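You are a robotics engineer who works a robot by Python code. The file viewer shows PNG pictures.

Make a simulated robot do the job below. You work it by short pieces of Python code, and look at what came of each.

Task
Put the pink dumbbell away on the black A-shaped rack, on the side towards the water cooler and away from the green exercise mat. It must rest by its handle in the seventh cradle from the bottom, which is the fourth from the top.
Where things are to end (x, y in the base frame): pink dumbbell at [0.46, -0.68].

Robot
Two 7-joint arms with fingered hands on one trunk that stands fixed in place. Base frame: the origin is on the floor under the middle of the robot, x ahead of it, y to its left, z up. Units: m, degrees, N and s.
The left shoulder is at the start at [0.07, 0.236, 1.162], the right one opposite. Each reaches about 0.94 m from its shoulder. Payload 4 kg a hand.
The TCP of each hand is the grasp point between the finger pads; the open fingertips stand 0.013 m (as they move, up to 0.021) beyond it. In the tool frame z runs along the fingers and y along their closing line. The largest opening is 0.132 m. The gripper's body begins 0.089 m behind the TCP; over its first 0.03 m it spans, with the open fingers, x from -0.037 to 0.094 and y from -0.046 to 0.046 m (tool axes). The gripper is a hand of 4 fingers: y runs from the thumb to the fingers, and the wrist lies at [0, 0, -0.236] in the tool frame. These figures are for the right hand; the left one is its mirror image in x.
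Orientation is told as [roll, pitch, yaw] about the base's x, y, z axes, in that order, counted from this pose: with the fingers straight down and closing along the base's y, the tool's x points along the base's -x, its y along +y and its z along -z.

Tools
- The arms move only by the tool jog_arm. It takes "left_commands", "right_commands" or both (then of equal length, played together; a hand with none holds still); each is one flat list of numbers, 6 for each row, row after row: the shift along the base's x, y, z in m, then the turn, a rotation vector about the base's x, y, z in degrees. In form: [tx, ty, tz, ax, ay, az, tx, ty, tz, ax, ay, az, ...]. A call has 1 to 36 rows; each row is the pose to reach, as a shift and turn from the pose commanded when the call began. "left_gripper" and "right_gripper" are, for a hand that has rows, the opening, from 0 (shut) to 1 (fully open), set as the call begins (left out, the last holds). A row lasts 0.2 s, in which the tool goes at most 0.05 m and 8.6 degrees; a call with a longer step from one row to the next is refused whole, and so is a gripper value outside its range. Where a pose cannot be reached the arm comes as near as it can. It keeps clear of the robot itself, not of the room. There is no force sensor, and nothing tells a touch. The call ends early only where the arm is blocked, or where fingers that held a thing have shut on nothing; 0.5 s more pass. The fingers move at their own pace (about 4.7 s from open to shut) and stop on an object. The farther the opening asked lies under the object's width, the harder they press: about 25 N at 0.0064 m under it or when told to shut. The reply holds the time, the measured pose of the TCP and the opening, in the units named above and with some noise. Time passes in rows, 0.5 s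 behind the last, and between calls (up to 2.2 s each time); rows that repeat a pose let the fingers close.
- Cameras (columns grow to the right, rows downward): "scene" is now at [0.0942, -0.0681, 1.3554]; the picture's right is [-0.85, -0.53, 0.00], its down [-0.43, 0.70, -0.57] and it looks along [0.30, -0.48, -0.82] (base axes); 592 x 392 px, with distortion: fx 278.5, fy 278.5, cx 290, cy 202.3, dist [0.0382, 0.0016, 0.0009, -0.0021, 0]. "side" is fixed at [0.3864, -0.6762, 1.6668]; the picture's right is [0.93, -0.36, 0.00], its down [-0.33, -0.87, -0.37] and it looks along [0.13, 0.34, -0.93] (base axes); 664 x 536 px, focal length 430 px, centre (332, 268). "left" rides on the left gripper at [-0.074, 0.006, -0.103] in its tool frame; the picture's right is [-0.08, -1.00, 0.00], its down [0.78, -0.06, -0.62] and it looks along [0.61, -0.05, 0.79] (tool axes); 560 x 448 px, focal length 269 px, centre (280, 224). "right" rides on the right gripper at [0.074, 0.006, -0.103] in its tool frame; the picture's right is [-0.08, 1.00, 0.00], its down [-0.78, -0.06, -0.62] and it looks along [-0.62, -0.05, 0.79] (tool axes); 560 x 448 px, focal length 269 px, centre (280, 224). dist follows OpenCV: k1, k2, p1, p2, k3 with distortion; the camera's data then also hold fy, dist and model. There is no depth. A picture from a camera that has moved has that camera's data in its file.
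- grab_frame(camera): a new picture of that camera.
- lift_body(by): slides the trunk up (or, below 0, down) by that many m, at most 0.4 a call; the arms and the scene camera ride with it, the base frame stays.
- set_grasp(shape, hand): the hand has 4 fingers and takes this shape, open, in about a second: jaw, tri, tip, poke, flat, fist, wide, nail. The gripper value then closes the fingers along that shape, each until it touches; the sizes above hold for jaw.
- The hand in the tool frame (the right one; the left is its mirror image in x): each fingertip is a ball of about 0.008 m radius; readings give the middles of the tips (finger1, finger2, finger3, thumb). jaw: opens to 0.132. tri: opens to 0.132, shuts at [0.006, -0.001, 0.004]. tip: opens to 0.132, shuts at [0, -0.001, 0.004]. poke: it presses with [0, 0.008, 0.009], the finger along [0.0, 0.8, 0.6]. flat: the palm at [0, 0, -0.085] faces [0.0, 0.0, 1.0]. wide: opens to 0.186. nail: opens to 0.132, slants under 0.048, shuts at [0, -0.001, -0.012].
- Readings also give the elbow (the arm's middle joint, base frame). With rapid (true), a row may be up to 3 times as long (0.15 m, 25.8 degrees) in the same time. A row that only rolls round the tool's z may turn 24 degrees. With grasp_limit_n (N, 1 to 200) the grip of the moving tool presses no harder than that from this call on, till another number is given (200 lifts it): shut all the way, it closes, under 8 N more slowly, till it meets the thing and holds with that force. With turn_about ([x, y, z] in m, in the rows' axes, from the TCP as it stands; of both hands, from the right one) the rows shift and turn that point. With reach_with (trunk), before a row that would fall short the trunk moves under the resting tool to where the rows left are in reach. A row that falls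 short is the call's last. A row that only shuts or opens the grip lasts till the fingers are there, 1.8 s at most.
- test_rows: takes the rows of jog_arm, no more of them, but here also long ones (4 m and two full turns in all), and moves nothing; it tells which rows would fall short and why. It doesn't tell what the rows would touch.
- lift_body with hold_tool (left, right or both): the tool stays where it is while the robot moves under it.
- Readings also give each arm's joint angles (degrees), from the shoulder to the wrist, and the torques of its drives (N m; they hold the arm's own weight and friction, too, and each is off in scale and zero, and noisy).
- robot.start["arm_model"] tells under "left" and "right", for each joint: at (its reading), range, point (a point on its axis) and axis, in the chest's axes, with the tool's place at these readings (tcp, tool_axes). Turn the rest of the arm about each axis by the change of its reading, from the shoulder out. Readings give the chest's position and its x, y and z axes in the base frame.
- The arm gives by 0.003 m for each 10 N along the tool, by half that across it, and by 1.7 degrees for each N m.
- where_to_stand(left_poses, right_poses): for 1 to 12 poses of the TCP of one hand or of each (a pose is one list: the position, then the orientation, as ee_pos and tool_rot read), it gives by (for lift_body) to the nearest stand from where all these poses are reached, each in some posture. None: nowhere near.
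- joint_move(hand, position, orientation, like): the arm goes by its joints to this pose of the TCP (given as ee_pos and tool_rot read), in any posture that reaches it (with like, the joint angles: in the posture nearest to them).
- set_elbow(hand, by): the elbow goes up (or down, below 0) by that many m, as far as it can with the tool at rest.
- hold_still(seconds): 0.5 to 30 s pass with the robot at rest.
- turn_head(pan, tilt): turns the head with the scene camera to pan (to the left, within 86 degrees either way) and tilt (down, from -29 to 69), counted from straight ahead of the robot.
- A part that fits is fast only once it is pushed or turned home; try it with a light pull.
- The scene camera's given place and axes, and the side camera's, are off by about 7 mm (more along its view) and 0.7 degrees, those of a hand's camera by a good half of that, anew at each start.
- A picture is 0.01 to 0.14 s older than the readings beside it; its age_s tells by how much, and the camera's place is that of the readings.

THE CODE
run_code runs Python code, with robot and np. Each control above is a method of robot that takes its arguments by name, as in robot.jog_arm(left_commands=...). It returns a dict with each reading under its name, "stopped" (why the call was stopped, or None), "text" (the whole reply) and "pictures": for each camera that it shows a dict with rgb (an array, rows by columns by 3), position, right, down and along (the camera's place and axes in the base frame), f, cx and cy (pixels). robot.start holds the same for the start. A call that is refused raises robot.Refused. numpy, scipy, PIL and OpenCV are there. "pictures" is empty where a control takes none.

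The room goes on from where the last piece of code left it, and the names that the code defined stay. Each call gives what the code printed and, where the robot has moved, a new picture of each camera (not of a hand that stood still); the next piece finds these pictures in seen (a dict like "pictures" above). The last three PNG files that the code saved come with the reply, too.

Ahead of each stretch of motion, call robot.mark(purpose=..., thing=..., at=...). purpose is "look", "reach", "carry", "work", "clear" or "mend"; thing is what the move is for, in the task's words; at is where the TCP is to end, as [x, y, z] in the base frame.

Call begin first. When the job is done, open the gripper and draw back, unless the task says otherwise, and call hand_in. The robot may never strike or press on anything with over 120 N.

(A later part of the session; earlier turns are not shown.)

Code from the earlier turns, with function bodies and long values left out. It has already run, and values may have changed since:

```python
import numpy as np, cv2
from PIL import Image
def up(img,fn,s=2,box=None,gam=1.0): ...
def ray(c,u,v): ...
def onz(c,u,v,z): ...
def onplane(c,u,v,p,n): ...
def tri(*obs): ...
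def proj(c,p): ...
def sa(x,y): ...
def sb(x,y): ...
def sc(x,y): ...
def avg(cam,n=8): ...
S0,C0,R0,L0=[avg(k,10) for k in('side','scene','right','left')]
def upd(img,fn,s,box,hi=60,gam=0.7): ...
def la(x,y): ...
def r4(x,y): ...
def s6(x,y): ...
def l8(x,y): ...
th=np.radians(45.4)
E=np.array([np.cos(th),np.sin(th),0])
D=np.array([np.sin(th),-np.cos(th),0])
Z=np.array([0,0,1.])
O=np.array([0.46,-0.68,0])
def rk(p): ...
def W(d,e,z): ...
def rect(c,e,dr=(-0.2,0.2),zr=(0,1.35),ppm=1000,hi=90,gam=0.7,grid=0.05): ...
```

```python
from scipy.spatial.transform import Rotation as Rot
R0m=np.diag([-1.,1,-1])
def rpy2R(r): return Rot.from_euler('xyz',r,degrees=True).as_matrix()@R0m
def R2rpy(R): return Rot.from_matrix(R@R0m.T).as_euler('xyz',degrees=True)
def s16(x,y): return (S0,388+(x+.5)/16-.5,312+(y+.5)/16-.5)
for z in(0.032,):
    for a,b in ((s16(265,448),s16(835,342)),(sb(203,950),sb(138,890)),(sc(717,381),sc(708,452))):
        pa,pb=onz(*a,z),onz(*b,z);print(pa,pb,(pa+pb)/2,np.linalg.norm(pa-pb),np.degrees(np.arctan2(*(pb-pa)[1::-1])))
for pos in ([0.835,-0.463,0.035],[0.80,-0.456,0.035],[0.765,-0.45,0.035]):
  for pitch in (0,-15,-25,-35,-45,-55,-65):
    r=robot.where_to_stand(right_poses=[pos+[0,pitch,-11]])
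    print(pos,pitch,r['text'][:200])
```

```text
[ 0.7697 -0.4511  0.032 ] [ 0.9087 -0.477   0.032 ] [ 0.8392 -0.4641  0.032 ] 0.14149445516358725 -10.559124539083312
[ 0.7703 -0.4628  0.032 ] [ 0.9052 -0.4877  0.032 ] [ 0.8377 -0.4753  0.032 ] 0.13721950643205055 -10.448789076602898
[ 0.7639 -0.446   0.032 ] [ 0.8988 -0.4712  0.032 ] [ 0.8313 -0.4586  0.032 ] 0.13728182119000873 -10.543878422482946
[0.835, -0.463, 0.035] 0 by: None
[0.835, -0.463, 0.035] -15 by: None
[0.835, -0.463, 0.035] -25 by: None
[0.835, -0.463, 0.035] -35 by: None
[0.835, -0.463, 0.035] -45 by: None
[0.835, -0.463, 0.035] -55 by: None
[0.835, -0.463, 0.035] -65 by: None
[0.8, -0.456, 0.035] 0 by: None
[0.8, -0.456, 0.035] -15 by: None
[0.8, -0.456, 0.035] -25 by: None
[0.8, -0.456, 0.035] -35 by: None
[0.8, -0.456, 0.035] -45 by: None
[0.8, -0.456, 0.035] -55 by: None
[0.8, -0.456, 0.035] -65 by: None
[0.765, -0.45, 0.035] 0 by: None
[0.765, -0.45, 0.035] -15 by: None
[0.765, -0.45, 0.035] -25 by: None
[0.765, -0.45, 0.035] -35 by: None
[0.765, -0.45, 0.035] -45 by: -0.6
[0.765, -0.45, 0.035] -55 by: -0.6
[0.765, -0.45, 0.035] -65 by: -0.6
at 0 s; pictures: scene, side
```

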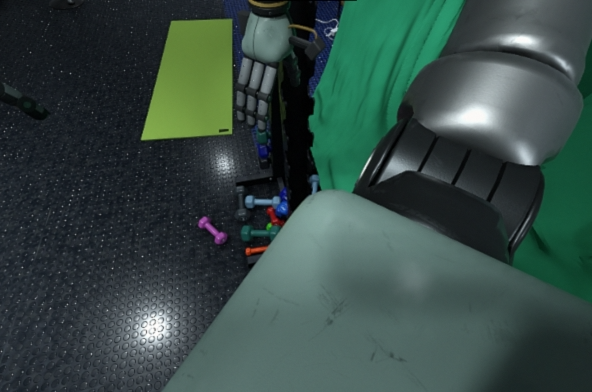

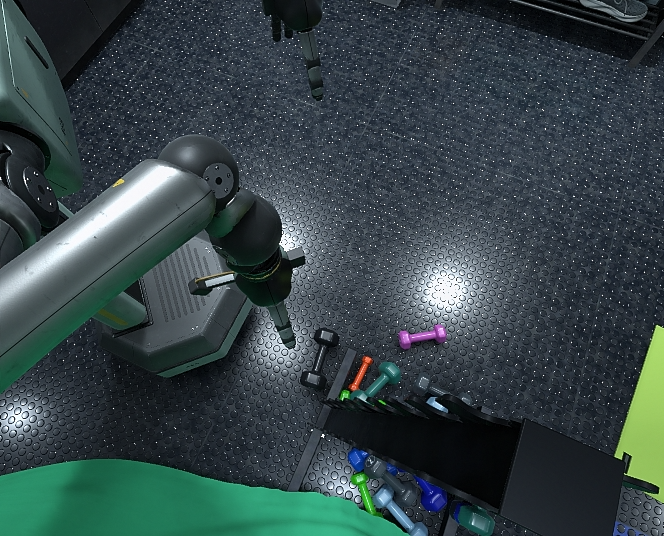

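```python
from scipy.optimize import least_squares
AM=robot.start['arm_model']
def fk(q,hand='right',allp=False):
    m=AM[hand];R=np.eye(3);t=np.zeros(3);pts=[]
    for i in range(7):
        p=np.array(m['point'][i]);a=np.array(m['axis'][i]);a=a/np.linalg.norm(a)
        pts.append(R@p+t)
        Ri=Rot.from_rotvec(a*np.radians(q[i]-m['at'][i])).as_matrix()
        t=t+R@(p-Ri@p);R=R@Ri
    tcp=R@np.array(m['tcp'])+t;Rt=R@np.array(m['tool_axes']).T
    return (tcp,Rt,np.array(pts)) if allp else (tcp,Rt)
CH=np.array([0.0031,-0.0018,1.1611]);CA=np.array([[1.0,0,-0.0028],[0,1,0.0022],[0.0028,-0.0022,1]]).T
def ik(p,R,dz,q0,hand='right',wr=0.3,reg=1e-5):
    rg=np.array(AM[hand]['range']);q0=np.clip(np.array(q0,float),rg[:,0]+.01,rg[:,1]-.01)
    def f(q):
        t,Rt=fk(q,hand);t=CA@t+CH+[0,0,dz];Rt=CA@Rt
        return np.r_[t-p,wr*Rot.from_matrix(Rt@R.T).as_rotvec(),reg*(q-q0)]
    s=least_squares(f,q0,bounds=(rg[:,0],rg[:,1]),max_nfev=60)
    return s.x,np.linalg.norm(s.fun[:3]),np.degrees(np.linalg.norm(s.fun[3:6])/wr)
print(list(robot.start.keys()))
qR0=np.array(AM['right']['at'])
t,Rt=fk(qR0);print(CA@t+CH)
rng=np.random.default_rng(0);rg=np.array(AM['right']['range'])
import time;t0=time.time()
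for pos in ([0.836,-0.463,0.035],[0.767,-0.45,0.035]):
  for pitch in (-25,-35,-45,-55):
    res=[ik(np.array(pos),rpy2R([0,pitch,-11]),-0.64,q) for q in ([60,15,0,20,0,0,0],[60,20,60,20,-40,0,0],[60,20,-60,20,40,0,0],[60,30,90,20,0,30,-90])]
    b=min(res,key=lambda r:r[1]);print(pos,pitch,b[0].round(),round(b[1],4),round(b[2],2))
print(time.time()-t0)
```

```text
['stopped', 'text', 'clock', 'left_ee_pos', 'left_tool_rot', 'left_gripper_width', 'left_shape', 'left_fingertips', 'left_joint angles', 'left_joint torques', 'left_elbow', 'right_ee_pos', 'right_tool_rot', 'right_gripper_width', 'right_shape', 'right_fingertips', 'right_joint angles', 'right_joint torques', 'right_elbow', 'trunk travel left (down, up)', 'chest position', 'chest axes', 'head pan, tilt', 'pictures', 'arm_model']
[ 0.369  -0.4421  1.02  ]
[0.836, -0.463, 0.035] -25 [ 62.  15.  12.  10.   0. -45. -99.] 0.0334 3.23
[0.836, -0.463, 0.035] -35 [  60.   15.   16.   10.    0.  -35. -102.] 0.015 1.14
[0.836, -0.463, 0.035] -45 [  57.   14.   28.   10.    1.  -24. -113.] 0.0004 0.02
[0.836, -0.463, 0.035] -55 [ 45.  20. -11.  26.  -9. -15. -67.] 0.0 0.0
[0.767, -0.45, 0.035] -25 [ 53.  25. -17.  28. -37. -45. -48.] 0.0 0.0
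[0.767, -0.45, 0.035] -35 [ 40.  28. -15.  47. -31. -42. -45.] 0.0 0.0
[0.767, -0.45, 0.035] -45 [ 31.  28. -13.  57. -20. -36. -50.] 0.0 0.0
[0.767, -0.45, 0.035] -55 [ 24.  25.  -8.  60.  -9. -28. -60.] 0.0 0.0
2.434478759765625
at 0 s; pictures: none, as the robot has not moved
```

```python
for z in (0,0.4,0.8,1.1):
    print(z,[onz(S0,u,v,z)[:2].round(2).tolist() for u,v in [(0,475),(100,460),(200,478),(300,490),(400,530)]])
for z in (1.16,1.17,1.18):
    print(z,[rk(onz(*s6(*q),z)).round(4).tolist() for q in [(1098,283),(1085,317),(897,722),(880,757)]])
def Rplace(al,sgn=1):
    a=np.radians(al);z=D*np.cos(a)-Z*np.sin(a);x=sgn*E;return np.stack([x,np.cross(z,x),z],1)
for al in (10,25):
  for dz in (0,-0.15,-0.3):
    for d in (0.015,-0.12):
        res=[ik(W(d,0,0.85 if d>0 else 0.9),Rplace(al),dz,q,reg=1e-5) for q in ([10,50,0,100,0,0,0],[10,80,0,110,-50,30,60])]
        print(al,dz,d,[(r[0].round().tolist(),round(r[1],4),(fk(r[0],allp=True)[2][3]+CH+[0,0,dz]).round(2).tolist()) for r in res])
upd(C0['rgb'],'a.png',2.5,(0,0,592,392),255,0.6)
upd(L0['rgb'],'b.png',2.5,(0,0,560,448),255,0.6)
```

```text
0 [[-0.74, -0.37], [-0.41, -0.45], [-0.09, -0.64], [0.22, -0.8], [0.5, -1.03]]
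0.4 [[-0.47, -0.45], [-0.22, -0.51], [0.02, -0.65], [0.26, -0.77], [0.47, -0.95]]
0.8 [[-0.2, -0.52], [-0.03, -0.56], [0.14, -0.65], [0.3, -0.74], [0.44, -0.86]]
1.1 [[0.0, -0.57], [0.12, -0.6], [0.22, -0.66], [0.33, -0.72], [0.42, -0.8]]
1.16 [[0.1009, 0.0418, 1.16], [0.1003, 0.035, 1.16], [0.0885, -0.0432, 1.16], [0.0874, -0.0496, 1.16]]
1.17 [[0.0978, 0.04, 1.17], [0.0972, 0.0334, 1.17], [0.0857, -0.0433, 1.17], [0.0846, -0.0496, 1.17]]
1.18 [[0.0947, 0.0382, 1.18], [0.0942, 0.0317, 1.18], [0.0828, -0.0434, 1.18], [0.0818, -0.0496, 1.18]]
10 0 0.015 [([-19.0, 19.0, 32.0, 109.0, 12.0, -28.0, 24.0], np.float64(0.0), [-0.01, -0.37, 0.85]), ([-25.0, 29.0, 26.0, 108.0, 20.0, -29.0, 32.0], np.float64(0.0), [-0.03, -0.41, 0.88])]
10 0 -0.12 [([-38.0, 9.0, 32.0, 135.0, 19.0, -33.0, 20.0], np.float64(0.0), [-0.12, -0.31, 0.88]), ([-36.0, 6.0, 34.0, 135.0, 15.0, -33.0, 18.0], np.float64(0.0), [-0.11, -0.29, 0.87])]
10 -0.15 0.015 [([-11.0, 23.0, 45.0, 123.0, -6.0, -50.0, 28.0], np.float64(0.0), [0.03, -0.39, 0.7]), ([-25.0, 36.0, 41.0, 123.0, 2.0, -50.0, 42.0], np.float64(0.0), [-0.02, -0.46, 0.76])]
10 -0.15 -0.12 [([-66.0, 45.0, 54.0, 144.0, 18.0, -57.0, 59.0], np.float64(0.0254), [-0.13, -0.5, 0.9]), ([30.0, -2.0, 87.0, 144.0, -84.0, -60.0, 41.0], np.float64(0.0213), [0.24, -0.25, 0.71])]
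10 -0.3 0.015 [([27.0, 25.0, 58.0, 124.0, -59.0, -74.0, 45.0], np.float64(0.0001), [0.22, -0.41, 0.6]), ([-5.0, 51.0, 56.0, 124.0, -60.0, -63.0, 85.0], np.float64(0.0), [0.07, -0.52, 0.66])]
10 -0.3 -0.12 [([-20.0, 64.0, 44.0, 144.0, 84.0, -105.0, -27.0], np.float64(0.0164), [0.05, -0.56, 0.73]), ([87.0, 115.0, -47.0, 144.0, -84.0, -41.0, 153.0], np.float64(0.0165), [-0.05, -0.56, 0.89])]
25 0 0.015 [([-14.0, 20.0, 41.0, 112.0, -8.0, -49.0, 30.0], np.float64(0.0), [0.02, -0.37, 0.85]), ([-32.0, 42.0, 31.0, 112.0, -0.0, -48.0, 57.0], np.float64(0.0), [-0.04, -0.48, 0.94])]
25 0 -0.12 [([-34.0, 14.0, 45.0, 139.0, -10.0, -57.0, 42.0], np.float64(0.0), [-0.1, -0.34, 0.87]), ([-39.0, 19.0, 42.0, 139.0, -5.0, -57.0, 45.0], np.float64(0.0), [-0.11, -0.37, 0.9])]
25 -0.15 0.015 [([23.0, 7.0, 58.0, 122.0, -18.0, -76.0, -3.0], np.float64(0.0), [0.22, -0.3, 0.7]), ([-17.0, 47.0, 52.0, 120.0, -55.0, -60.0, 88.0], np.float64(0.0), [0.02, -0.51, 0.8])]
25 -0.15 -0.12 [([86.0, -7.0, 109.0, 144.0, -84.0, -98.0, -15.0], np.float64(0.0121), [0.42, -0.22, 0.98]), ([-64.0, 62.0, 90.0, 144.0, -84.0, -47.0, 148.0], np.float64(0.0122), [-0.05, -0.56, 0.95])]
25 -0.3 0.015 [([32.0, 27.0, 41.0, 121.0, 12.0, -97.0, -16.0], np.float64(0.0), [0.25, -0.41, 0.62]), ([42.0, 119.0, -33.0, 119.0, -53.0, -30.0, 143.0], np.float64(0.0), [-0.01, -0.55, 0.99])]
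25 -0.3 -0.12 [([35.0, 24.0, 45.0, 142.0, -0.0, -115.0, -10.0], np.float64(0.0147), [0.27, -0.4, 0.62]), ([54.0, 130.0, -23.0, 140.0, -73.0, -19.0, 162.0], np.float64(0.0), [-0.09, -0.51, 1.01])]
at 0 s; pictures: a.png, b.png
```

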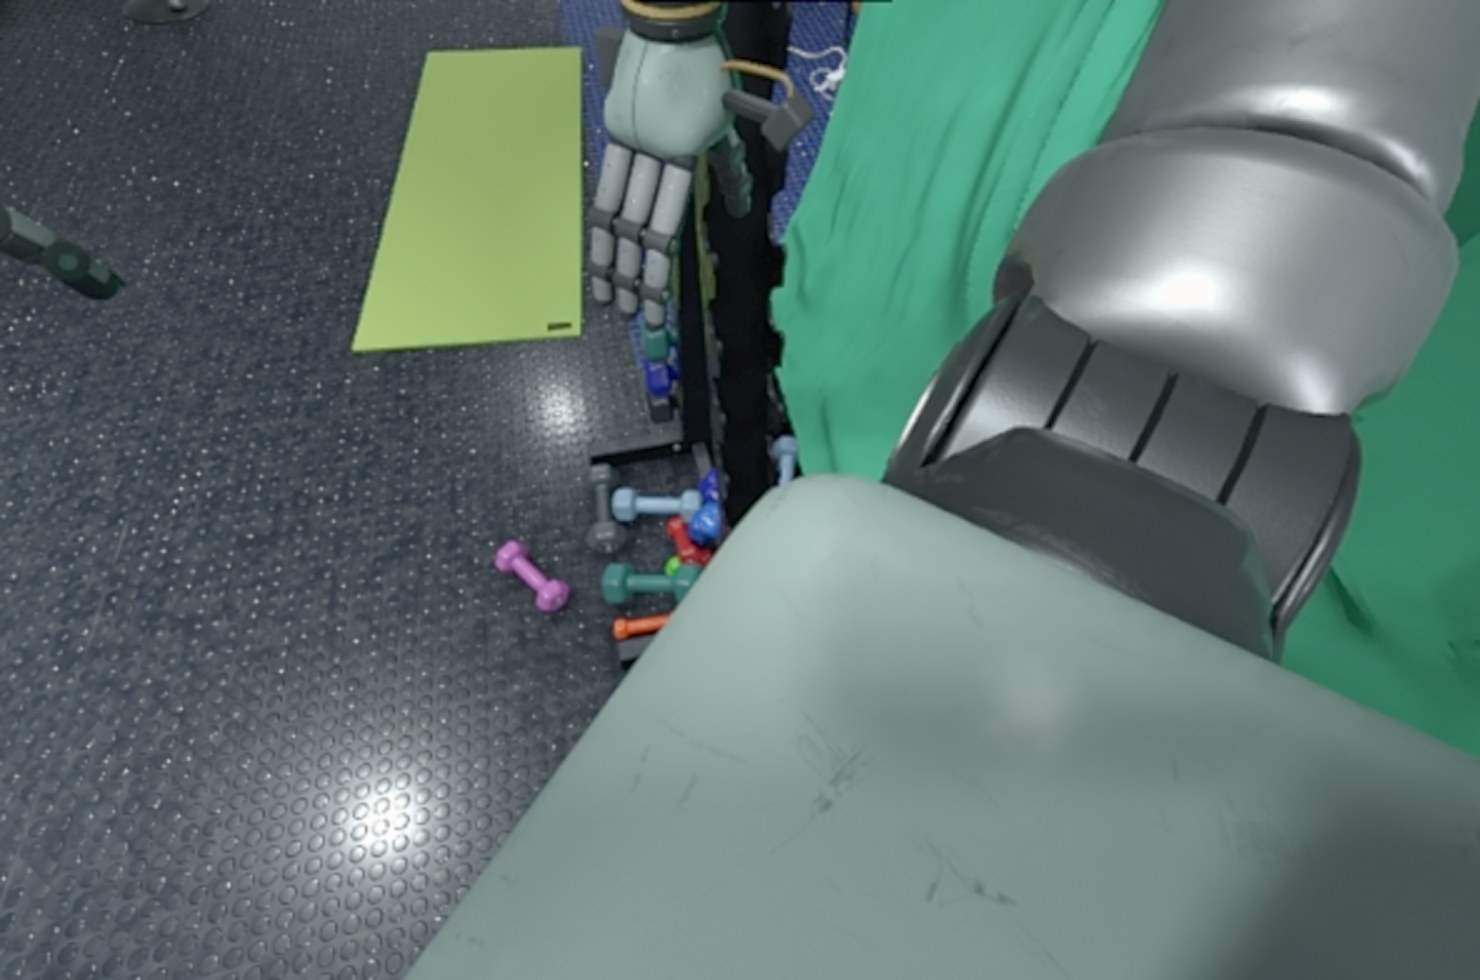

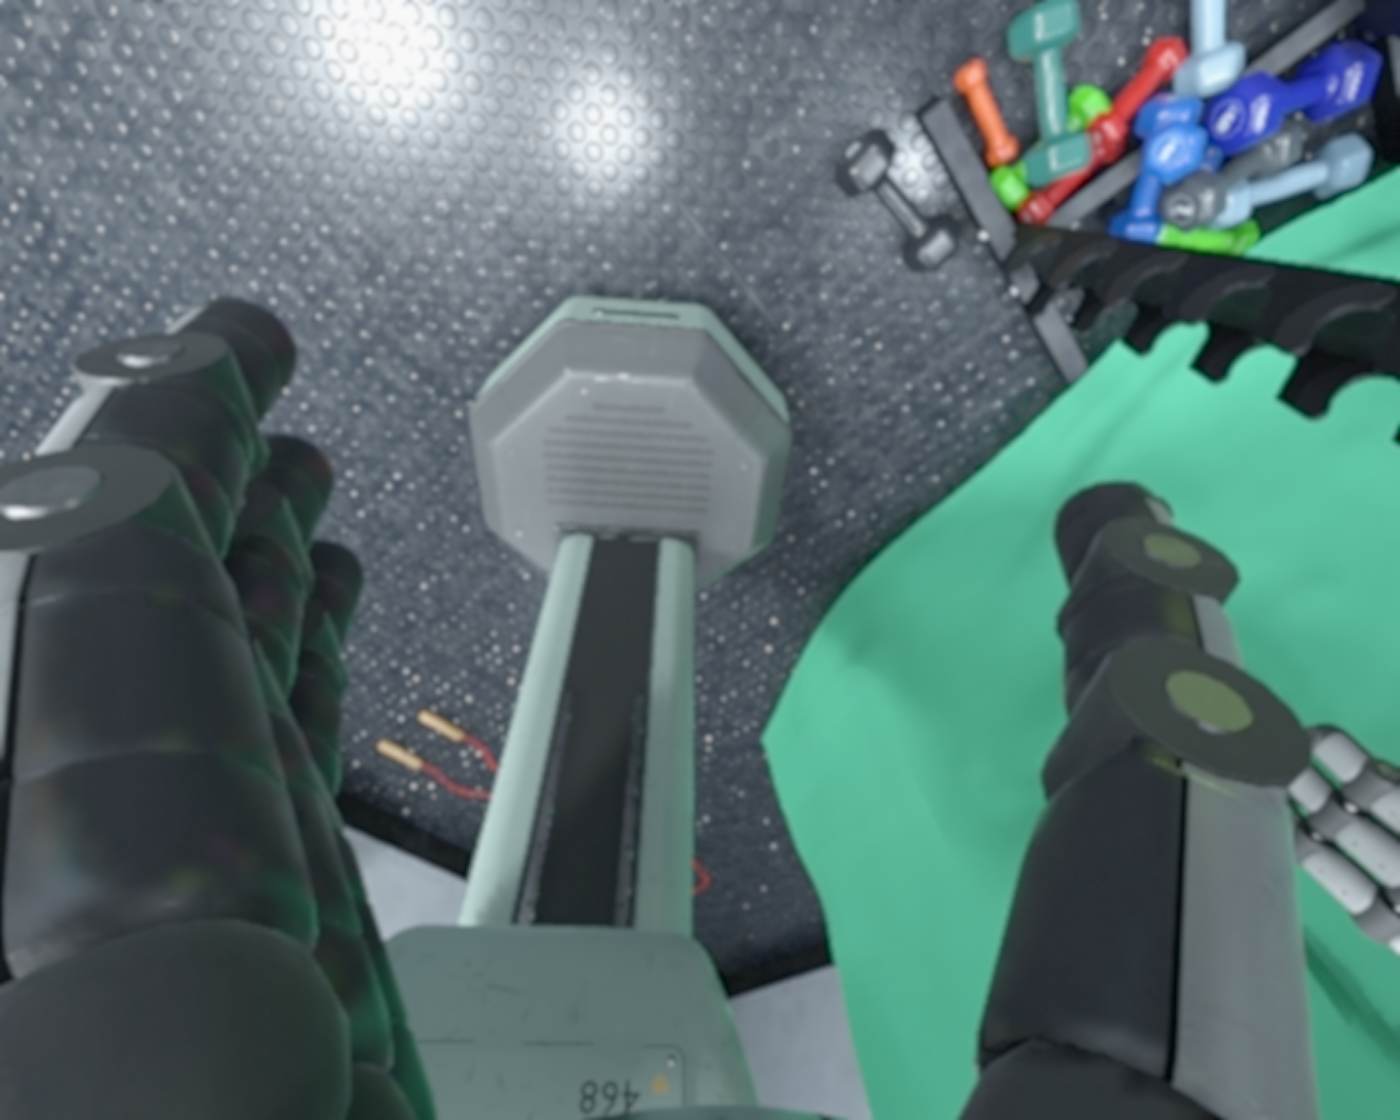

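```python
from scipy.spatial.transform import Slerp
from scipy.interpolate import PchipInterpolator
def path(wps,v=0.04,w=7.0,ease=True):
    ps=np.array([p for p,R in wps]);Rs=Rot.from_matrix(np.array([R for p,R in wps]))
    seg=[max(np.linalg.norm(ps[i+1]-ps[i])/v,np.degrees((Rs[i+1]*Rs[i].inv()).magnitude())/w,1e-3) for i in range(len(ps)-1)]
    T=np.r_[0,np.cumsum(seg)];n=int(np.ceil(T[-1]))+(2 if ease else 0)
    sp=np.ones(n)
    if ease:
        for i in range(n): sp[i]=min(1,(i+1)/3,(n-i)/3)
    s=np.clip(np.cumsum(sp)/sp.sum()*T[-1],0,T[-1])
    return list(zip(PchipInterpolator(T,ps)(s),Slerp(T,Rs)(s).as_matrix()))
def rows(poses,p0,R0):
    return [float(x) for p,R in poses for x in np.r_[p-p0,Rot.from_matrix(R@R0.T).as_rotvec(degrees=True)]]
def show(r):
    for k in ('stopped','clock','right_ee_pos','right_tool_rot','right_gripper_width','right_fingertips','right_joint angles','right_joint torques','right_elbow','chest position','trunk travel left (down, up)'): print(k,r.get(k))
p0=np.array(robot.start['right_ee_pos'])-[0,0,0.64];Rs0=rpy2R(robot.start['right_tool_rot'])
Rg=rpy2R([0,-38,-10.5])
pre=np.array([0.715,-0.440,0.115]);g=np.array([0.768,-0.450,0.03])
ps=path([(p0,Rs0),(pre,Rg)])+path([(pre,Rg),(g,Rg)])+[(np.array([0.70,-0.36,0.04]),rpy2R([0,-38,-33])),(np.array([0.62,-0.27,0.04]),rpy2R([0,-38,-42])),(np.array([0.67,-0.316,0.1]),rpy2R([0,0,-42])),(np.array([0.67,-0.316,0.024]),rpy2R([0,0,-42]))]
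print(len(ps),robot.test_rows(right_commands=rows(ps,p0,Rs0))['text'])
for c in ([0.68,-0.32],[0.66,-0.31],[0.64,-0.29]):
    q,e,a=ik(np.r_[c,0.024],rpy2R([0,0,-42]),-0.64,[70,40,-40,40,-30,-50,0]);print(c,q.round(),e,a)
```

```text
22 right hand would fall short: row 12, 13, 14, 15, 16, 17, 18, 19, 20, 21, 22 (row 12: joint 1, 2 at its end (1 is at the shoulder); short by 0.007 m and 1.0 degrees; another posture of the arm reaches the last pose; with reach_with the robot looks for a place from which the rows are in reach)
right fingertips at the last pose, as now bent (base frame): [[0.702, -0.244, 0.661], [0.719, -0.259, 0.661], [0.736, -0.275, 0.661], [0.62, -0.37, 0.662]]
[0.68, -0.32] [ 60.  16. -16.  19. -62. -65.   6.] 2.3905309376985645e-05 0.0027970718130088325
[0.66, -0.31] [ 53.  16. -10.  31. -71. -72.  16.] 7.201043757695318e-06 0.00123511162351485
[0.64, -0.29] [ 47.  13.  -1.  41. -79. -80.  22.] 2.203195419151119e-05 0.0040688491621527455
at 0 s; pictures: scene, side
```

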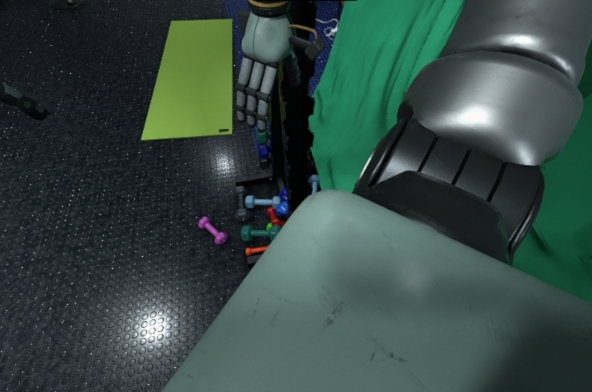

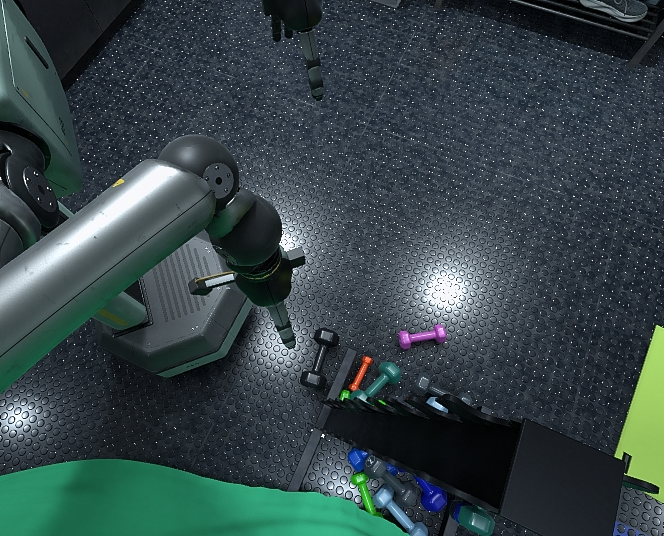

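```python
qpre,e,a=ik(pre,Rg,-0.64,[35,35,-15,70,-35,-42,-40]);print(qpre.round(),e,a)
def armpts(q,dz):
    t,Rt,pts=fk(q,allp=True);off=CH+[0,0,dz];t=t+off;pts=pts+off
    out=[(pts[3],.07),((pts[3]+pts[4])/2,.06),(pts[4],.055),(pts[5],.05)]
    for v,r in (([0,.075,0],.035),([0,-.076,0],.012),([0,0,-.12],.06),([.08,0,-.105],.025)): out.append((t+Rt@np.array(v),r))
    return t,out
def rackdist(p):
    d,e,z=rk(p);df=-0.155+0.155*z
    return np.hypot(max(df-d,0),max(abs(e)-0.05,0))
for dz in (0,-0.4,-0.64):
    print(dz)
    for s in np.linspace(0,1,9):
        t,o=armpts(qR0+(qpre-qR0)*s,dz);print(' ',t.round(2),o[0][0].round(2),round(min(rackdist(p)-r for p,r in o),3))
```

```text
[ 28.  35.  -7.  76. -47. -52. -27.] 9.499677538546336e-07 9.497561651830684e-05
0
  [ 0.37 -0.44  1.02] [ 0.09 -0.53  1.34] 0.169
  [ 0.44 -0.46  1.01] [ 0.09 -0.56  1.28] 0.11
  [ 0.5  -0.48  1.  ] [ 0.09 -0.58  1.22] 0.075
  [ 0.55 -0.5   0.98] [ 0.1  -0.58  1.16] 0.077
  [ 0.6  -0.52  0.95] [ 0.12 -0.57  1.1 ] 0.059
  [ 0.64 -0.53  0.91] [ 0.14 -0.55  1.04] 0.066
  [ 0.67 -0.52  0.86] [ 0.17 -0.52  0.99] 0.063
  [ 0.7  -0.49  0.81] [ 0.2  -0.48  0.95] 0.079
  [ 0.72 -0.44  0.76] [ 0.23 -0.43  0.92] 0.128
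-0.4
  [ 0.37 -0.44  0.62] [ 0.09 -0.53  0.94] 0.107
  [ 0.44 -0.46  0.61] [ 0.09 -0.56  0.88] 0.054
  [ 0.5  -0.48  0.6 ] [ 0.09 -0.58  0.82] 0.058
  [ 0.55 -0.5   0.58] [ 0.1  -0.58  0.76] 0.035
  [ 0.6  -0.52  0.55] [ 0.12 -0.57  0.7 ] 0.028
  [ 0.64 -0.53  0.51] [ 0.14 -0.55  0.64] 0.016
  [ 0.67 -0.52  0.46] [ 0.17 -0.52  0.59] 0.006
  [ 0.7  -0.49  0.41] [ 0.2  -0.48  0.55] 0.037
  [ 0.72 -0.44  0.36] [ 0.23 -0.43  0.52] 0.097
-0.64
  [ 0.37 -0.44  0.38] [ 0.09 -0.53  0.7 ] 0.07
  [ 0.44 -0.46  0.37] [ 0.09 -0.56  0.64] 0.031
  [ 0.5  -0.48  0.36] [ 0.09 -0.58  0.58] 0.031
  [ 0.55 -0.5   0.34] [ 0.1  -0.58  0.52] 0.018
  [ 0.6  -0.52  0.31] [ 0.12 -0.57  0.46] -0.002
  [ 0.64 -0.53  0.27] [ 0.14 -0.55  0.4 ] -0.021
  [ 0.67 -0.52  0.22] [ 0.17 -0.52  0.35] -0.02
  [ 0.7  -0.49  0.17] [ 0.2  -0.48  0.31] 0.026
  [ 0.72 -0.44  0.12] [ 0.23 -0.43  0.28] 0.072
at 0 s; pictures: none, as the robot has not moved
```

```python
pre=np.array([0.68,-0.385,0.19+0.64])
qpre,e,a=ik(pre,Rg,0,[30,25,-10,80,-40,-55,-30]);print(qpre.round(),e,a)
cl=[round(min(rackdist(p)-r for p,r in armpts(qR0+(qpre-qR0)*s,0)[1]),3) for s in np.linspace(0,1,12)];print(cl)
print('low',min(rackdist(p)-r for p,r in armpts(qpre,-0.64)[1]))
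assert min(cl)>0.08 and e<1e-3
robot.mark(purpose='reach',thing='pink dumbbell',at=[0.768,-0.45,0.032])
r=robot.joint_move(hand='right',position=pre.tolist(),orientation=[0,-38,-10.5],like=qpre.tolist());show(r)
```

```text
[ 29.  26.   6.  91. -75. -70. -10.] 3.1136650448603777e-06 0.0004884056846609249
[np.float64(0.169), np.float64(0.128), np.float64(0.094), np.float64(0.073), np.float64(0.068), np.float64(0.078), np.float64(0.087), np.float64(0.096), np.float64(0.108), np.float64(0.113), np.float64(0.133), np.float64(0.168)]
low 0.11164011684402403
Traceback (most recent call last):
  File "code11", line 6, in <module>
    assert min(cl)>0.08 and e<1e-3
           ^^^^^^^^^^^^^^^^^^^^^^^
AssertionError
at 0 s; pictures: none, as the robot has not moved
```

```python
for pp in ([0.68,-0.385,0.83],[0.69,-0.36,0.80],[0.69,-0.33,0.80],[0.70,-0.385,0.80]):
  for q0 in ([30,25,-10,80,-40,-55,-30],[30,40,-30,80,-20,-55,-30],[55,50,-50,80,-40,-30,-20],[15,10,0,80,-20,-70,-70]):
    q,e,a=ik(np.array(pp),Rg,0,q0,reg=1e-4)
    q,e,a=ik(np.array(pp),Rg,0,q,reg=1e-4)
    cl=[min(rackdist(p)-r for p,r in armpts(qR0+(q-qR0)*s,0)[1]) for s in np.linspace(0,1,16)]
    print(pp,q.round(),round(e,4),round(min(cl),3),armpts(q,0)[1][0][0].round(2))
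```

```text
[0.68, -0.385, 0.83] [ 29.  25.   6.  91. -75. -70. -11.] 0.0 0.068 [ 0.25 -0.39  0.9 ]
[0.68, -0.385, 0.83] [ 35.  43. -17.  92. -71. -55.   8.] 0.0 0.052 [ 0.24 -0.46  0.96]
[0.68, -0.385, 0.83] [ 50.  55. -46.  94. -63. -42.  22.] 0.0 0.046 [ 0.25 -0.51  1.04]
[0.68, -0.385, 0.83] [ 23.   4.  20.  99. -25. -84. -76.] 0.0 0.122 [ 0.23 -0.27  0.86]
[0.69, -0.36, 0.8] [ 25.  23.   3.  91. -58. -70. -23.] 0.0 0.086 [ 0.24 -0.37  0.89]
[0.69, -0.36, 0.8] [ 30.  34. -11.  90. -63. -62.  -5.] 0.0 0.067 [ 0.24 -0.42  0.92]
[0.69, -0.36, 0.8] [ 47.  51. -46.  91. -58. -46.  18.] 0.0 0.049 [ 0.26 -0.49  1.02]
[0.69, -0.36, 0.8] [ 21.   7.  13.  96. -22. -79. -70.] 0.0 0.125 [ 0.22 -0.29  0.85]
[0.69, -0.33, 0.8] [ 25.  20.   1.  93. -54. -74. -25.] 0.0 0.092 [ 0.24 -0.35  0.88]
[0.69, -0.33, 0.8] [ 26.  22.  -1.  93. -57. -72. -20.] 0.0 0.086 [ 0.24 -0.37  0.89]
[0.69, -0.33, 0.8] [ 47.  47. -46.  92. -61. -49.  21.] 0.0 0.052 [ 0.27 -0.48  1.01]
[0.69, -0.33, 0.8] [ 20.   8.   7.  97. -19. -79. -67.] 0.0 0.124 [ 0.22 -0.29  0.85]
[0.7, -0.385, 0.8] [ 27.  26.   2.  87. -58. -67. -23.] 0.0 0.081 [ 0.24 -0.39  0.9 ]
[0.7, -0.385, 0.8] [ 31.  37. -12.  87. -61. -58.  -7.] 0.0 0.063 [ 0.24 -0.44  0.94]
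[0.7, -0.385, 0.8] [ 47.  52. -46.  88. -56. -43.  14.] 0.0 0.044 [ 0.26 -0.49  1.02]
[0.7, -0.385, 0.8] [ 23.   8.  16.  92. -24. -78. -71.] 0.0 0.111 [ 0.23 -0.29  0.86]
at 0 s; pictures: none, as the robot has not moved
```

```python
pre=np.array([0.70,-0.385,0.81])
qpre,e,a=ik(pre,Rg,0,[24,16,9,90,-42,-74,-48],reg=1e-4);print(qpre.round(),e,a)
print(min(min(rackdist(p)-r for p,r in armpts(qR0+(qpre-qR0)*s,0)[1]) for s in np.linspace(0,1,12)))
robot.mark(purpose='reach',thing='pink dumbbell',at=[0.768,-0.45,0.032])
r=robot.joint_move(hand='right',position=pre.tolist(),orientation=[0,-38,-10.5],like=qpre.tolist());show(r)
assert not r['stopped']
r=robot.lift_body(by=-0.4);show(r)
```

```text
[ 25.  14.  14.  90. -45. -76. -48.] 2.8076505096418894e-05 0.007483550717651698
0.09925168722944674
stopped None
clock 5.2
right_ee_pos [0.7008, -0.3851, 0.8101]
right_tool_rot [-0.1, -38.2, -10.1]
right_gripper_width 0.1323
right_fingertips [[0.0231, 0.074, 0.0046], [-0.0008, 0.0742, 0.0047], [-0.0234, 0.0736, 0.005], [0.0004, -0.0747, 0.0037]]
right_joint angles [25.0, 13.8, 14.1, 91.3, -46.6, -76.3, -47.1]
right_joint torques [17.38, 4.25, 3.16, 7.82, 0.66, 0.53, -0.05]
right_elbow [0.239, -0.3251, 0.8697]
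chest position [0.0043, -0.0011, 1.1611]
trunk travel left (down, up) [-0.642, 0.298]
stopped None
clock 10.6
right_ee_pos [0.6985, -0.3839, 0.4105]
right_tool_rot [-0.1, -38.0, -10.3]
right_gripper_width 0.1323
right_fingertips [[0.0231, 0.074, 0.0046], [-0.0008, 0.0742, 0.0047], [-0.0234, 0.0736, 0.005], [0.0004, -0.0747, 0.0037]]
right_joint angles [25.3, 13.7, 14.2, 91.1, -47.0, -76.5, -46.8]
right_joint torques [16.71, 5.09, 2.53, 7.83, 0.82, 0.71, -0.01]
right_elbow [0.2408, -0.3256, 0.4709]
chest position [0.0026, -0.0007, 0.7621]
trunk travel left (down, up) [-0.242, 0.698]
at 11 s; pictures: scene, right, left, side
```

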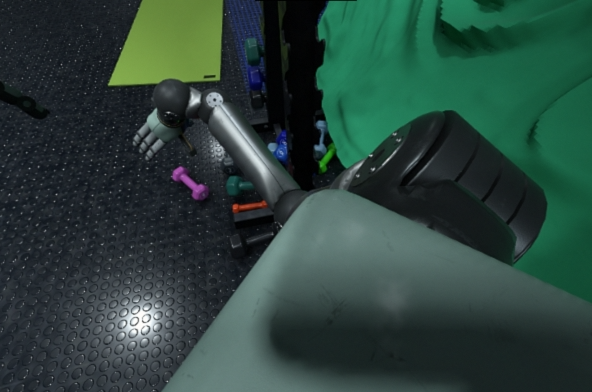

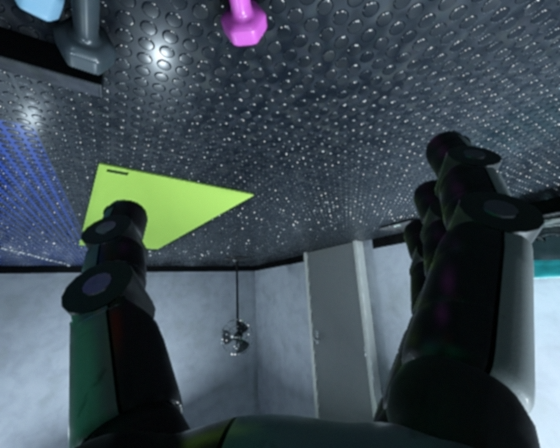

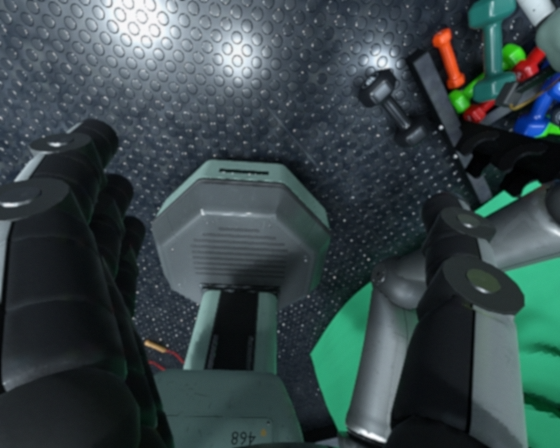

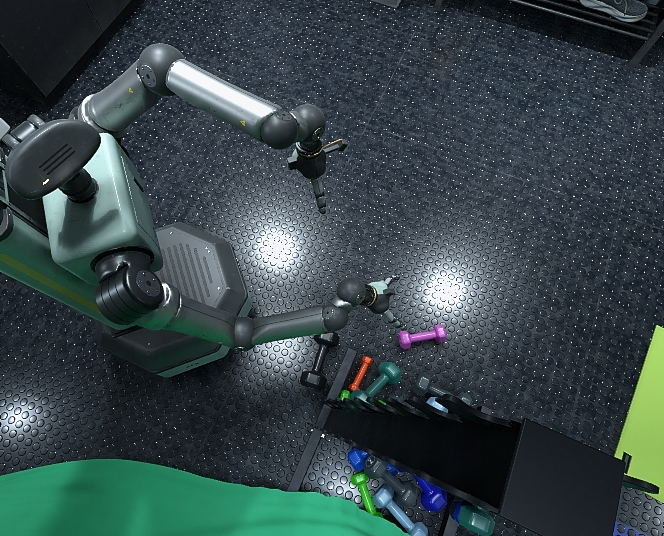

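```python
V1={k:seen[k] for k in seen}
r=robot.lift_body(by=-0.235);show(r)
p0=np.array(r['right_ee_pos']);Rs0=rpy2R(r['right_tool_rot'])
ps=path([(p0,Rs0),(np.array([0.735,-0.44,0.085]),Rg),(g,Rg)])+[(np.array([0.70,-0.36,0.04]),rpy2R([0,-38,-33])),(np.array([0.62,-0.26,0.04]),rpy2R([0,-38,-42])),(np.array([0.665,-0.306,0.08]),rpy2R([0,0,-42])),(np.array([0.665,-0.306,0.024]),rpy2R([0,0,-42]))]
print(len(ps),robot.test_rows(right_commands=rows(ps,p0,Rs0))['text'])
```

```text
stopped None
clock 14.1
right_ee_pos [0.699, -0.3843, 0.1744]
right_tool_rot [-0.1, -38.0, -10.3]
right_gripper_width 0.1323
right_fingertips [[0.0231, 0.074, 0.0046], [-0.0008, 0.0742, 0.0047], [-0.0234, 0.0736, 0.005], [0.0004, -0.0747, 0.0037]]
right_joint angles [25.3, 13.9, 14.0, 90.9, -46.8, -76.3, -46.8]
right_joint torques [16.57, 5.48, 2.71, 7.91, 0.84, 0.67, -0.02]
right_elbow [0.2429, -0.3275, 0.2367]
chest position [0.0021, -0.0014, 0.5282]
trunk travel left (down, up) [-0.007, 0.933]
11 every row is in reach
right fingertips at the last pose, as now bent (base frame): [[0.699, -0.236, 0.02], [0.716, -0.252, 0.02], [0.733, -0.267, 0.02], [0.616, -0.362, 0.021]]
at 14 s; pictures: scene, right, left, side
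```

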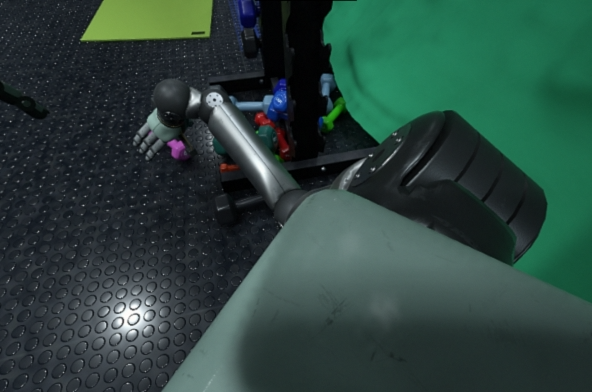

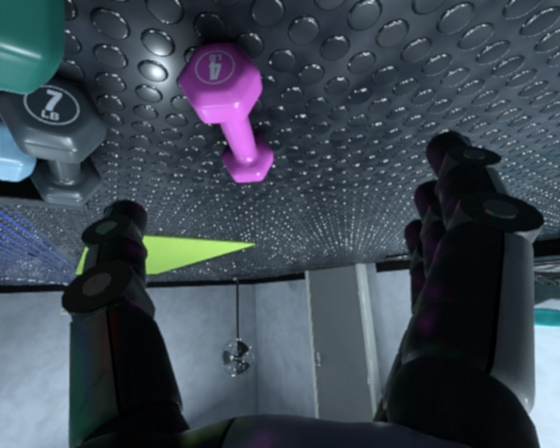

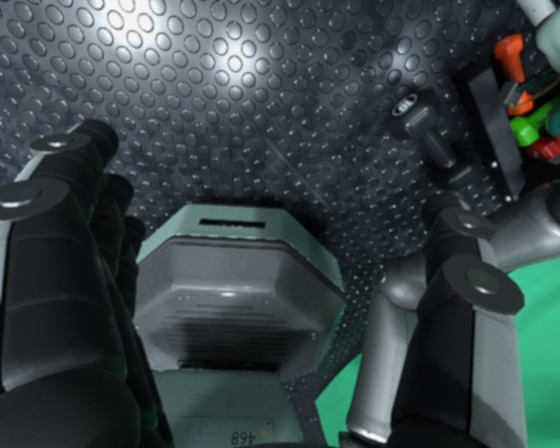

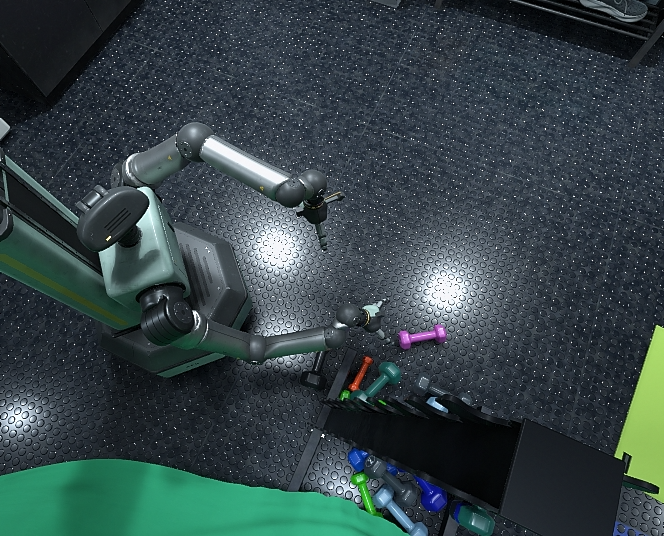

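```python
V2={k:seen[k] for k in seen}
R2=avg('right',4)
def pinkness(c):
    a=c['rgb'].astype(np.float32);return np.minimum(a[...,0],a[...,2])-a[...,1]
def contour(c,thr=None,s=4,minarea=30):
    m=pinkness(c)
    if thr is None: thr=0.5*np.median(m[m>35])
    mm=(cv2.resize(m,None,fx=s,fy=s,interpolation=cv2.INTER_LINEAR)>thr).astype(np.uint8)
    cs,_=cv2.findContours(mm,cv2.RETR_EXTERNAL,cv2.CHAIN_APPROX_NONE)
    pts=np.vstack([k[::4,0] for k in cs if cv2.contourArea(k)>minarea*s*s]);pts=(pts+.5)/s-.5
    h,w=m.shape
    return pts[(pts[:,0]>1)&(pts[:,1]>1)&(pts[:,0]<w-2)&(pts[:,1]<h-2)]
def parts(sh):
    rh,a0,a1,a2,a3,Rv,re=sh
    an=np.radians(np.arange(6)*60);ci=np.radians(np.arange(24)*15)
    an=np.r_[an-.07,an+.07]
    ring=lambda x,r,an:np.stack([np.full(len(an),x),r*np.cos(an),r*np.sin(an)],1)
    h=np.vstack([ring(a0,re,ci),ring(a1,Rv,an),ring(a2,Rv,an),ring(a3,re,ci)])
    return [h,h*[-1,1,1],np.vstack([ring(a0+.004,rh,ci),ring(-a0-.004,rh,ci)])]
def hulls(c,p,R,sh): 
    out=[]
    for v in parts(sh):
        uv=proj(c,v@R.T+p);out.append(uv[cv2.convexHull(uv.astype(np.float32),returnPoints=False)[:,0]])
    return out
def sdist(hs,pts):
    ds=[]
    for h in hs:
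        e=np.roll(h,-1,0)-h;n=np.stack([e[:,1],-e[:,0]],1);n/=np.linalg.norm(n,axis=1)[:,None]+1e-12
        ds.append(np.max(pts@n.T-(h*n).sum(1),1))
    return np.min(ds,0)
def overlay(c,p,R,sh,fn,s=4,pad=25,gam=0.7):
    hs=hulls(c,p,R,sh);al=np.vstack(hs);H,Wd=c['rgb'].shape[:2]
    b=(max(int(al[:,0].min())-pad,0),max(int(al[:,1].min())-pad,0),min(int(al[:,0].max())+pad,Wd),min(int(al[:,1].max())+pad,H))
    a=np.ascontiguousarray(upd(c['rgb'],None,s,b,255,gam))
    for h in hs: cv2.polylines(a,[np.round((h-b[:2]+.5)*s-.5).astype(np.int32)],True,(255,255,0),1)
    Image.fromarray(a).save(fn)
cR=contour(R2);cS=contour(S0);cR1=contour(V1['right'])
def unp(x):
    sh=[x[3],x[4],x[4]+x[5],x[6]-x[5],x[6],x[7],x[8]]
    return np.array([x[0],x[1],x[7]*0.9]),Rot.from_euler('z',x[2]).as_matrix(),sh
def f(x):
    p,R,sh=unp(x)
    return np.r_[sdist(hulls(R2,p,R,sh),cR),sdist(hulls(S0,p+[x[9],x[10],0],R,sh),cS),sdist(hulls(V1['right'],p+[x[11],x[12],0],R,sh),cR1)]
s=least_squares(f,[0.836,-0.462,-0.183,0.016,0.047,0.012,0.092,0.036,0.022,0,0,0,0],loss='soft_l1',x_scale=0.01,diff_step=None)
print(s.x,np.sqrt(np.mean(s.fun**2)));pD,RD,SH=unp(s.x)
overlay(R2,pD,RD,SH,'a.png',6);overlay(S0,pD+[s.x[9],s.x[10],0],RD,SH,'b.png',12,10)
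```

```text
[ 0.8417 -0.4621 -0.1835  0.0157  0.0504  0.0165  0.0843  0.035   0.0147
 -0.0001 -0.0009 -0.0015  0.0015] 5.240722854305482
at 14 s; pictures: a.png, b.png
```

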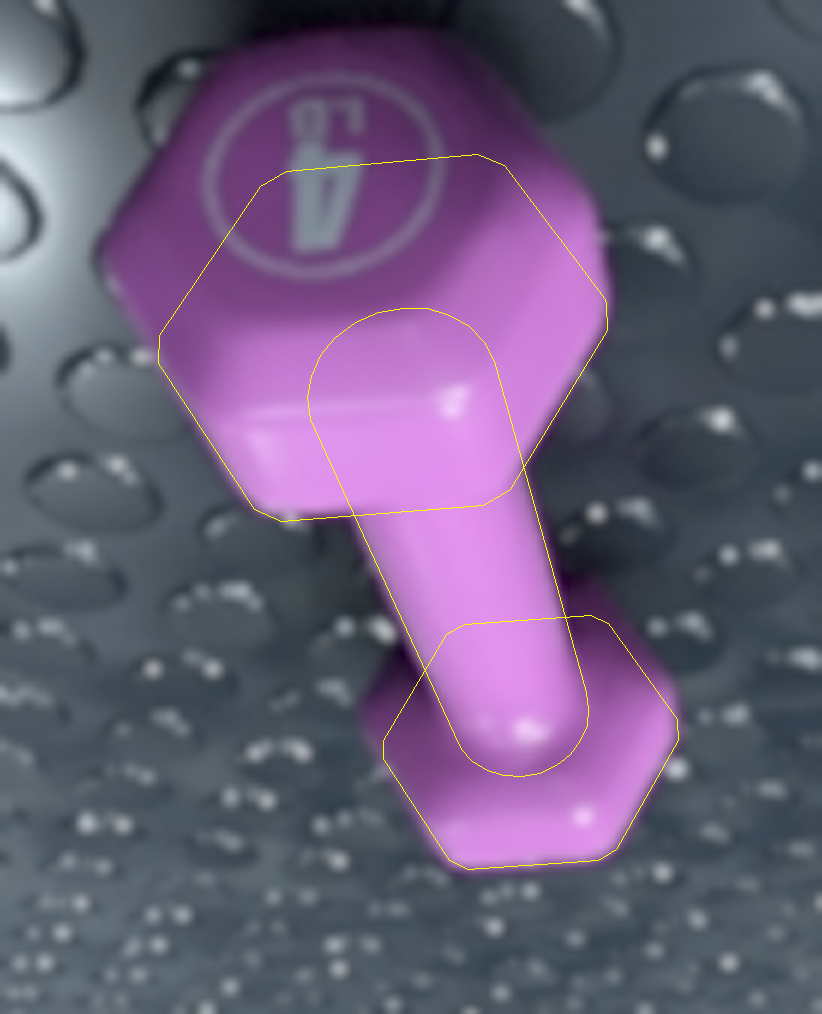

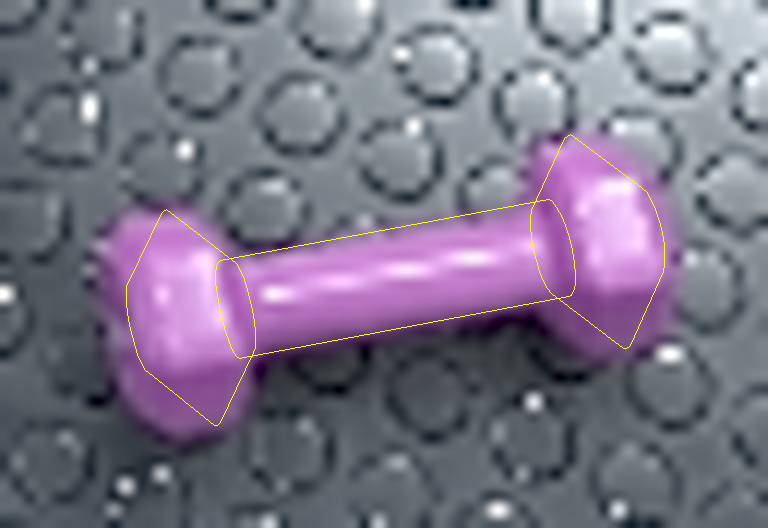

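```python
def contour(c,s=4,minarea=30,k=5,lo=14):
    m=cv2.GaussianBlur(pinkness(c),(0,0),0.5)
    m=m/np.maximum(cv2.dilate(m,np.ones((k,k),np.uint8)),2*lo)
    mm=(cv2.resize(m,None,fx=s,fy=s,interpolation=cv2.INTER_LINEAR)>0.47).astype(np.uint8)
    cs,_=cv2.findContours(mm,cv2.RETR_EXTERNAL,cv2.CHAIN_APPROX_NONE)
    pts=np.vstack([k[::4,0] for k in cs if cv2.contourArea(k)>minarea*s*s]);pts=(pts+.5)/s-.5
    h,w=m.shape
    return pts[(pts[:,0]>1)&(pts[:,1]>1)&(pts[:,0]<w-2)&(pts[:,1]<h-2)]
cR=contour(R2,lo=8);cS=contour(S0);cR1=contour(V1['right'])
s=least_squares(f,[0.836,-0.462,-0.183,0.016,0.047,0.012,0.092,0.036,0.022,0,0,0,0],loss='cauchy',x_scale=0.01)
print(s.x,np.median(abs(s.fun)));pD,RD,SH=unp(s.x)
overlay(R2,pD,RD,SH,'a.png',6);overlay(S0,pD+[s.x[9],s.x[10],0],RD,SH,'b.png',12,10)
```

```text
[ 0.8325 -0.4604 -0.1886  0.0156  0.0508  0.0094  0.0869  0.0351  0.026
  0.0065 -0.003  -0.0009  0.0007] 0.4014341192748816
at 14 s; pictures: a.png, b.png
```

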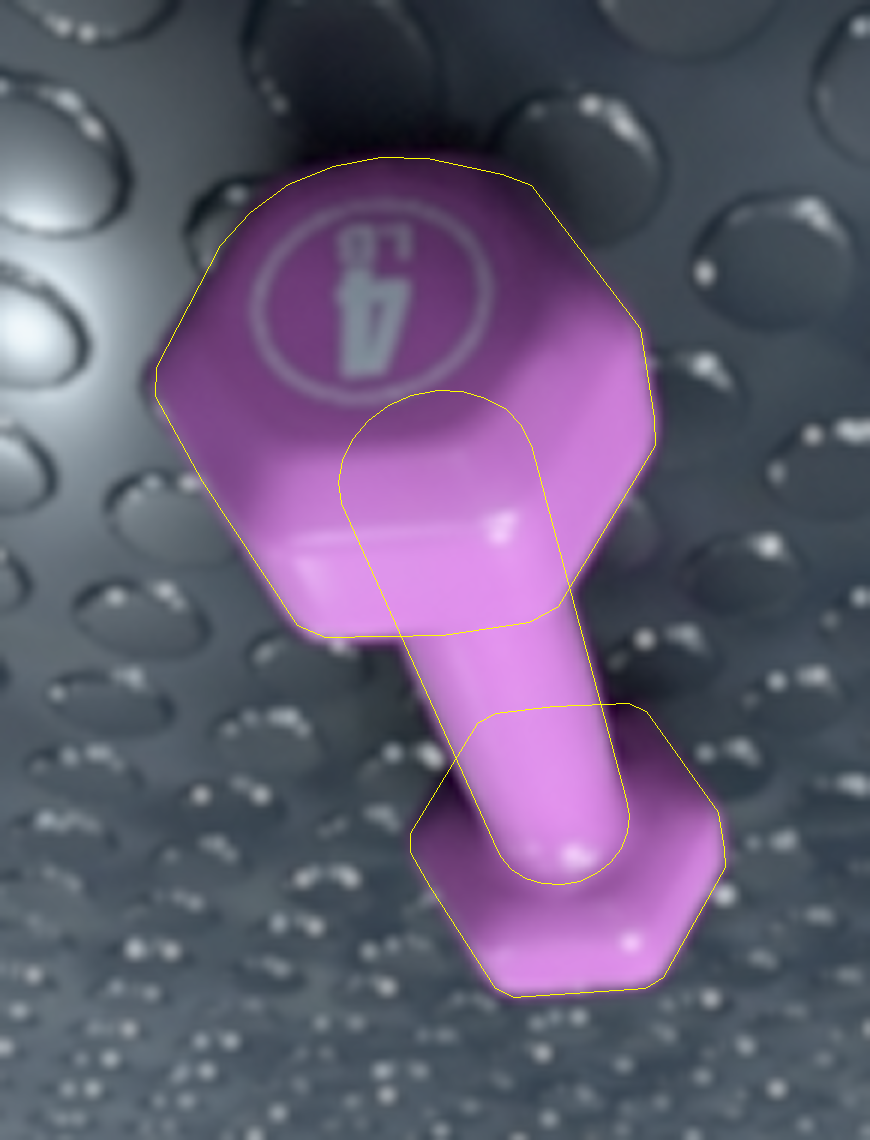

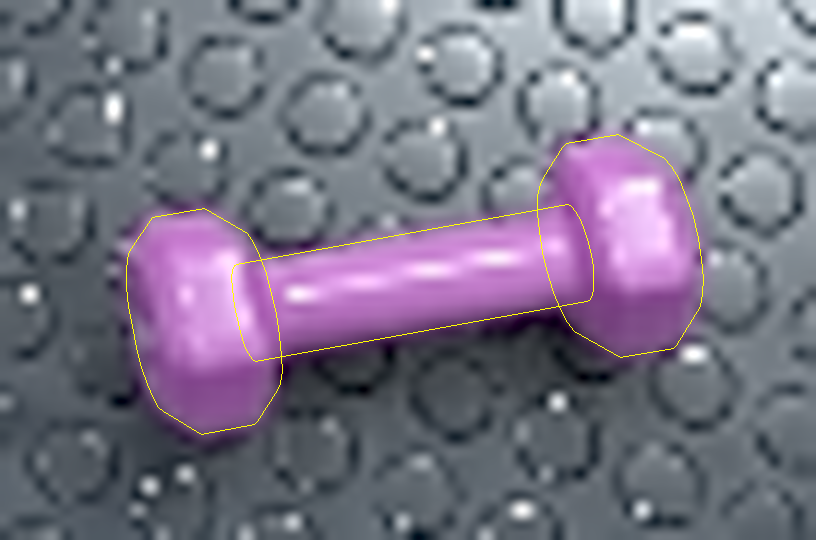

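```python
cmd=[np.array(r['right_ee_pos']),rpy2R([0,-38,-10.5])]
def go(poses,grip=None,**kw):
    global r
    a=dict(right_commands=rows(poses,*cmd));a.update(kw)
    if grip is not None: a['right_gripper']=grip
    r=robot.jog_arm(**a);cmd[:]=[np.array(poses[-1][0]),poses[-1][1]];show(r)
    print('cmd',cmd[0],R2rpy(cmd[1]).round(1))
    if r['stopped']: print(r['text'])
    return r
Rg=rpy2R([0,-37,-10.8]);g=np.array([0.769,-0.4485,0.031])
robot.mark(purpose='reach',thing='pink dumbbell',at=g.tolist())
go(path([tuple(cmd),(np.array([0.732,-0.440,0.085]),Rg),(g,Rg)],v=0.03),0.8);
```

```text
stopped None
clock 16.9
right_ee_pos [0.77, -0.4493, 0.0313]
right_tool_rot [-0.2, -36.9, -10.6]
right_gripper_width 0.103
right_fingertips [[0.023, 0.0611, 0.0046], [0.0003, 0.0621, 0.0056], [-0.0224, 0.0611, 0.0047], [0.0003, -0.0621, 0.0045]]
right_joint angles [36.1, 23.1, -4.9, 49.1, -23.3, -44.6, -59.3]
right_joint torques [19.72, 6.24, 4.44, 8.54, 0.6, 0.65, 0.01]
right_elbow [0.2846, -0.3704, 0.2875]
chest position [0.0022, -0.0016, 0.5281]
trunk travel left (down, up) [-0.007, 0.933]
cmd [ 0.769  -0.4485  0.031 ] [  0.  -37.  -10.8]
at 17 s; pictures: scene, right, side
```

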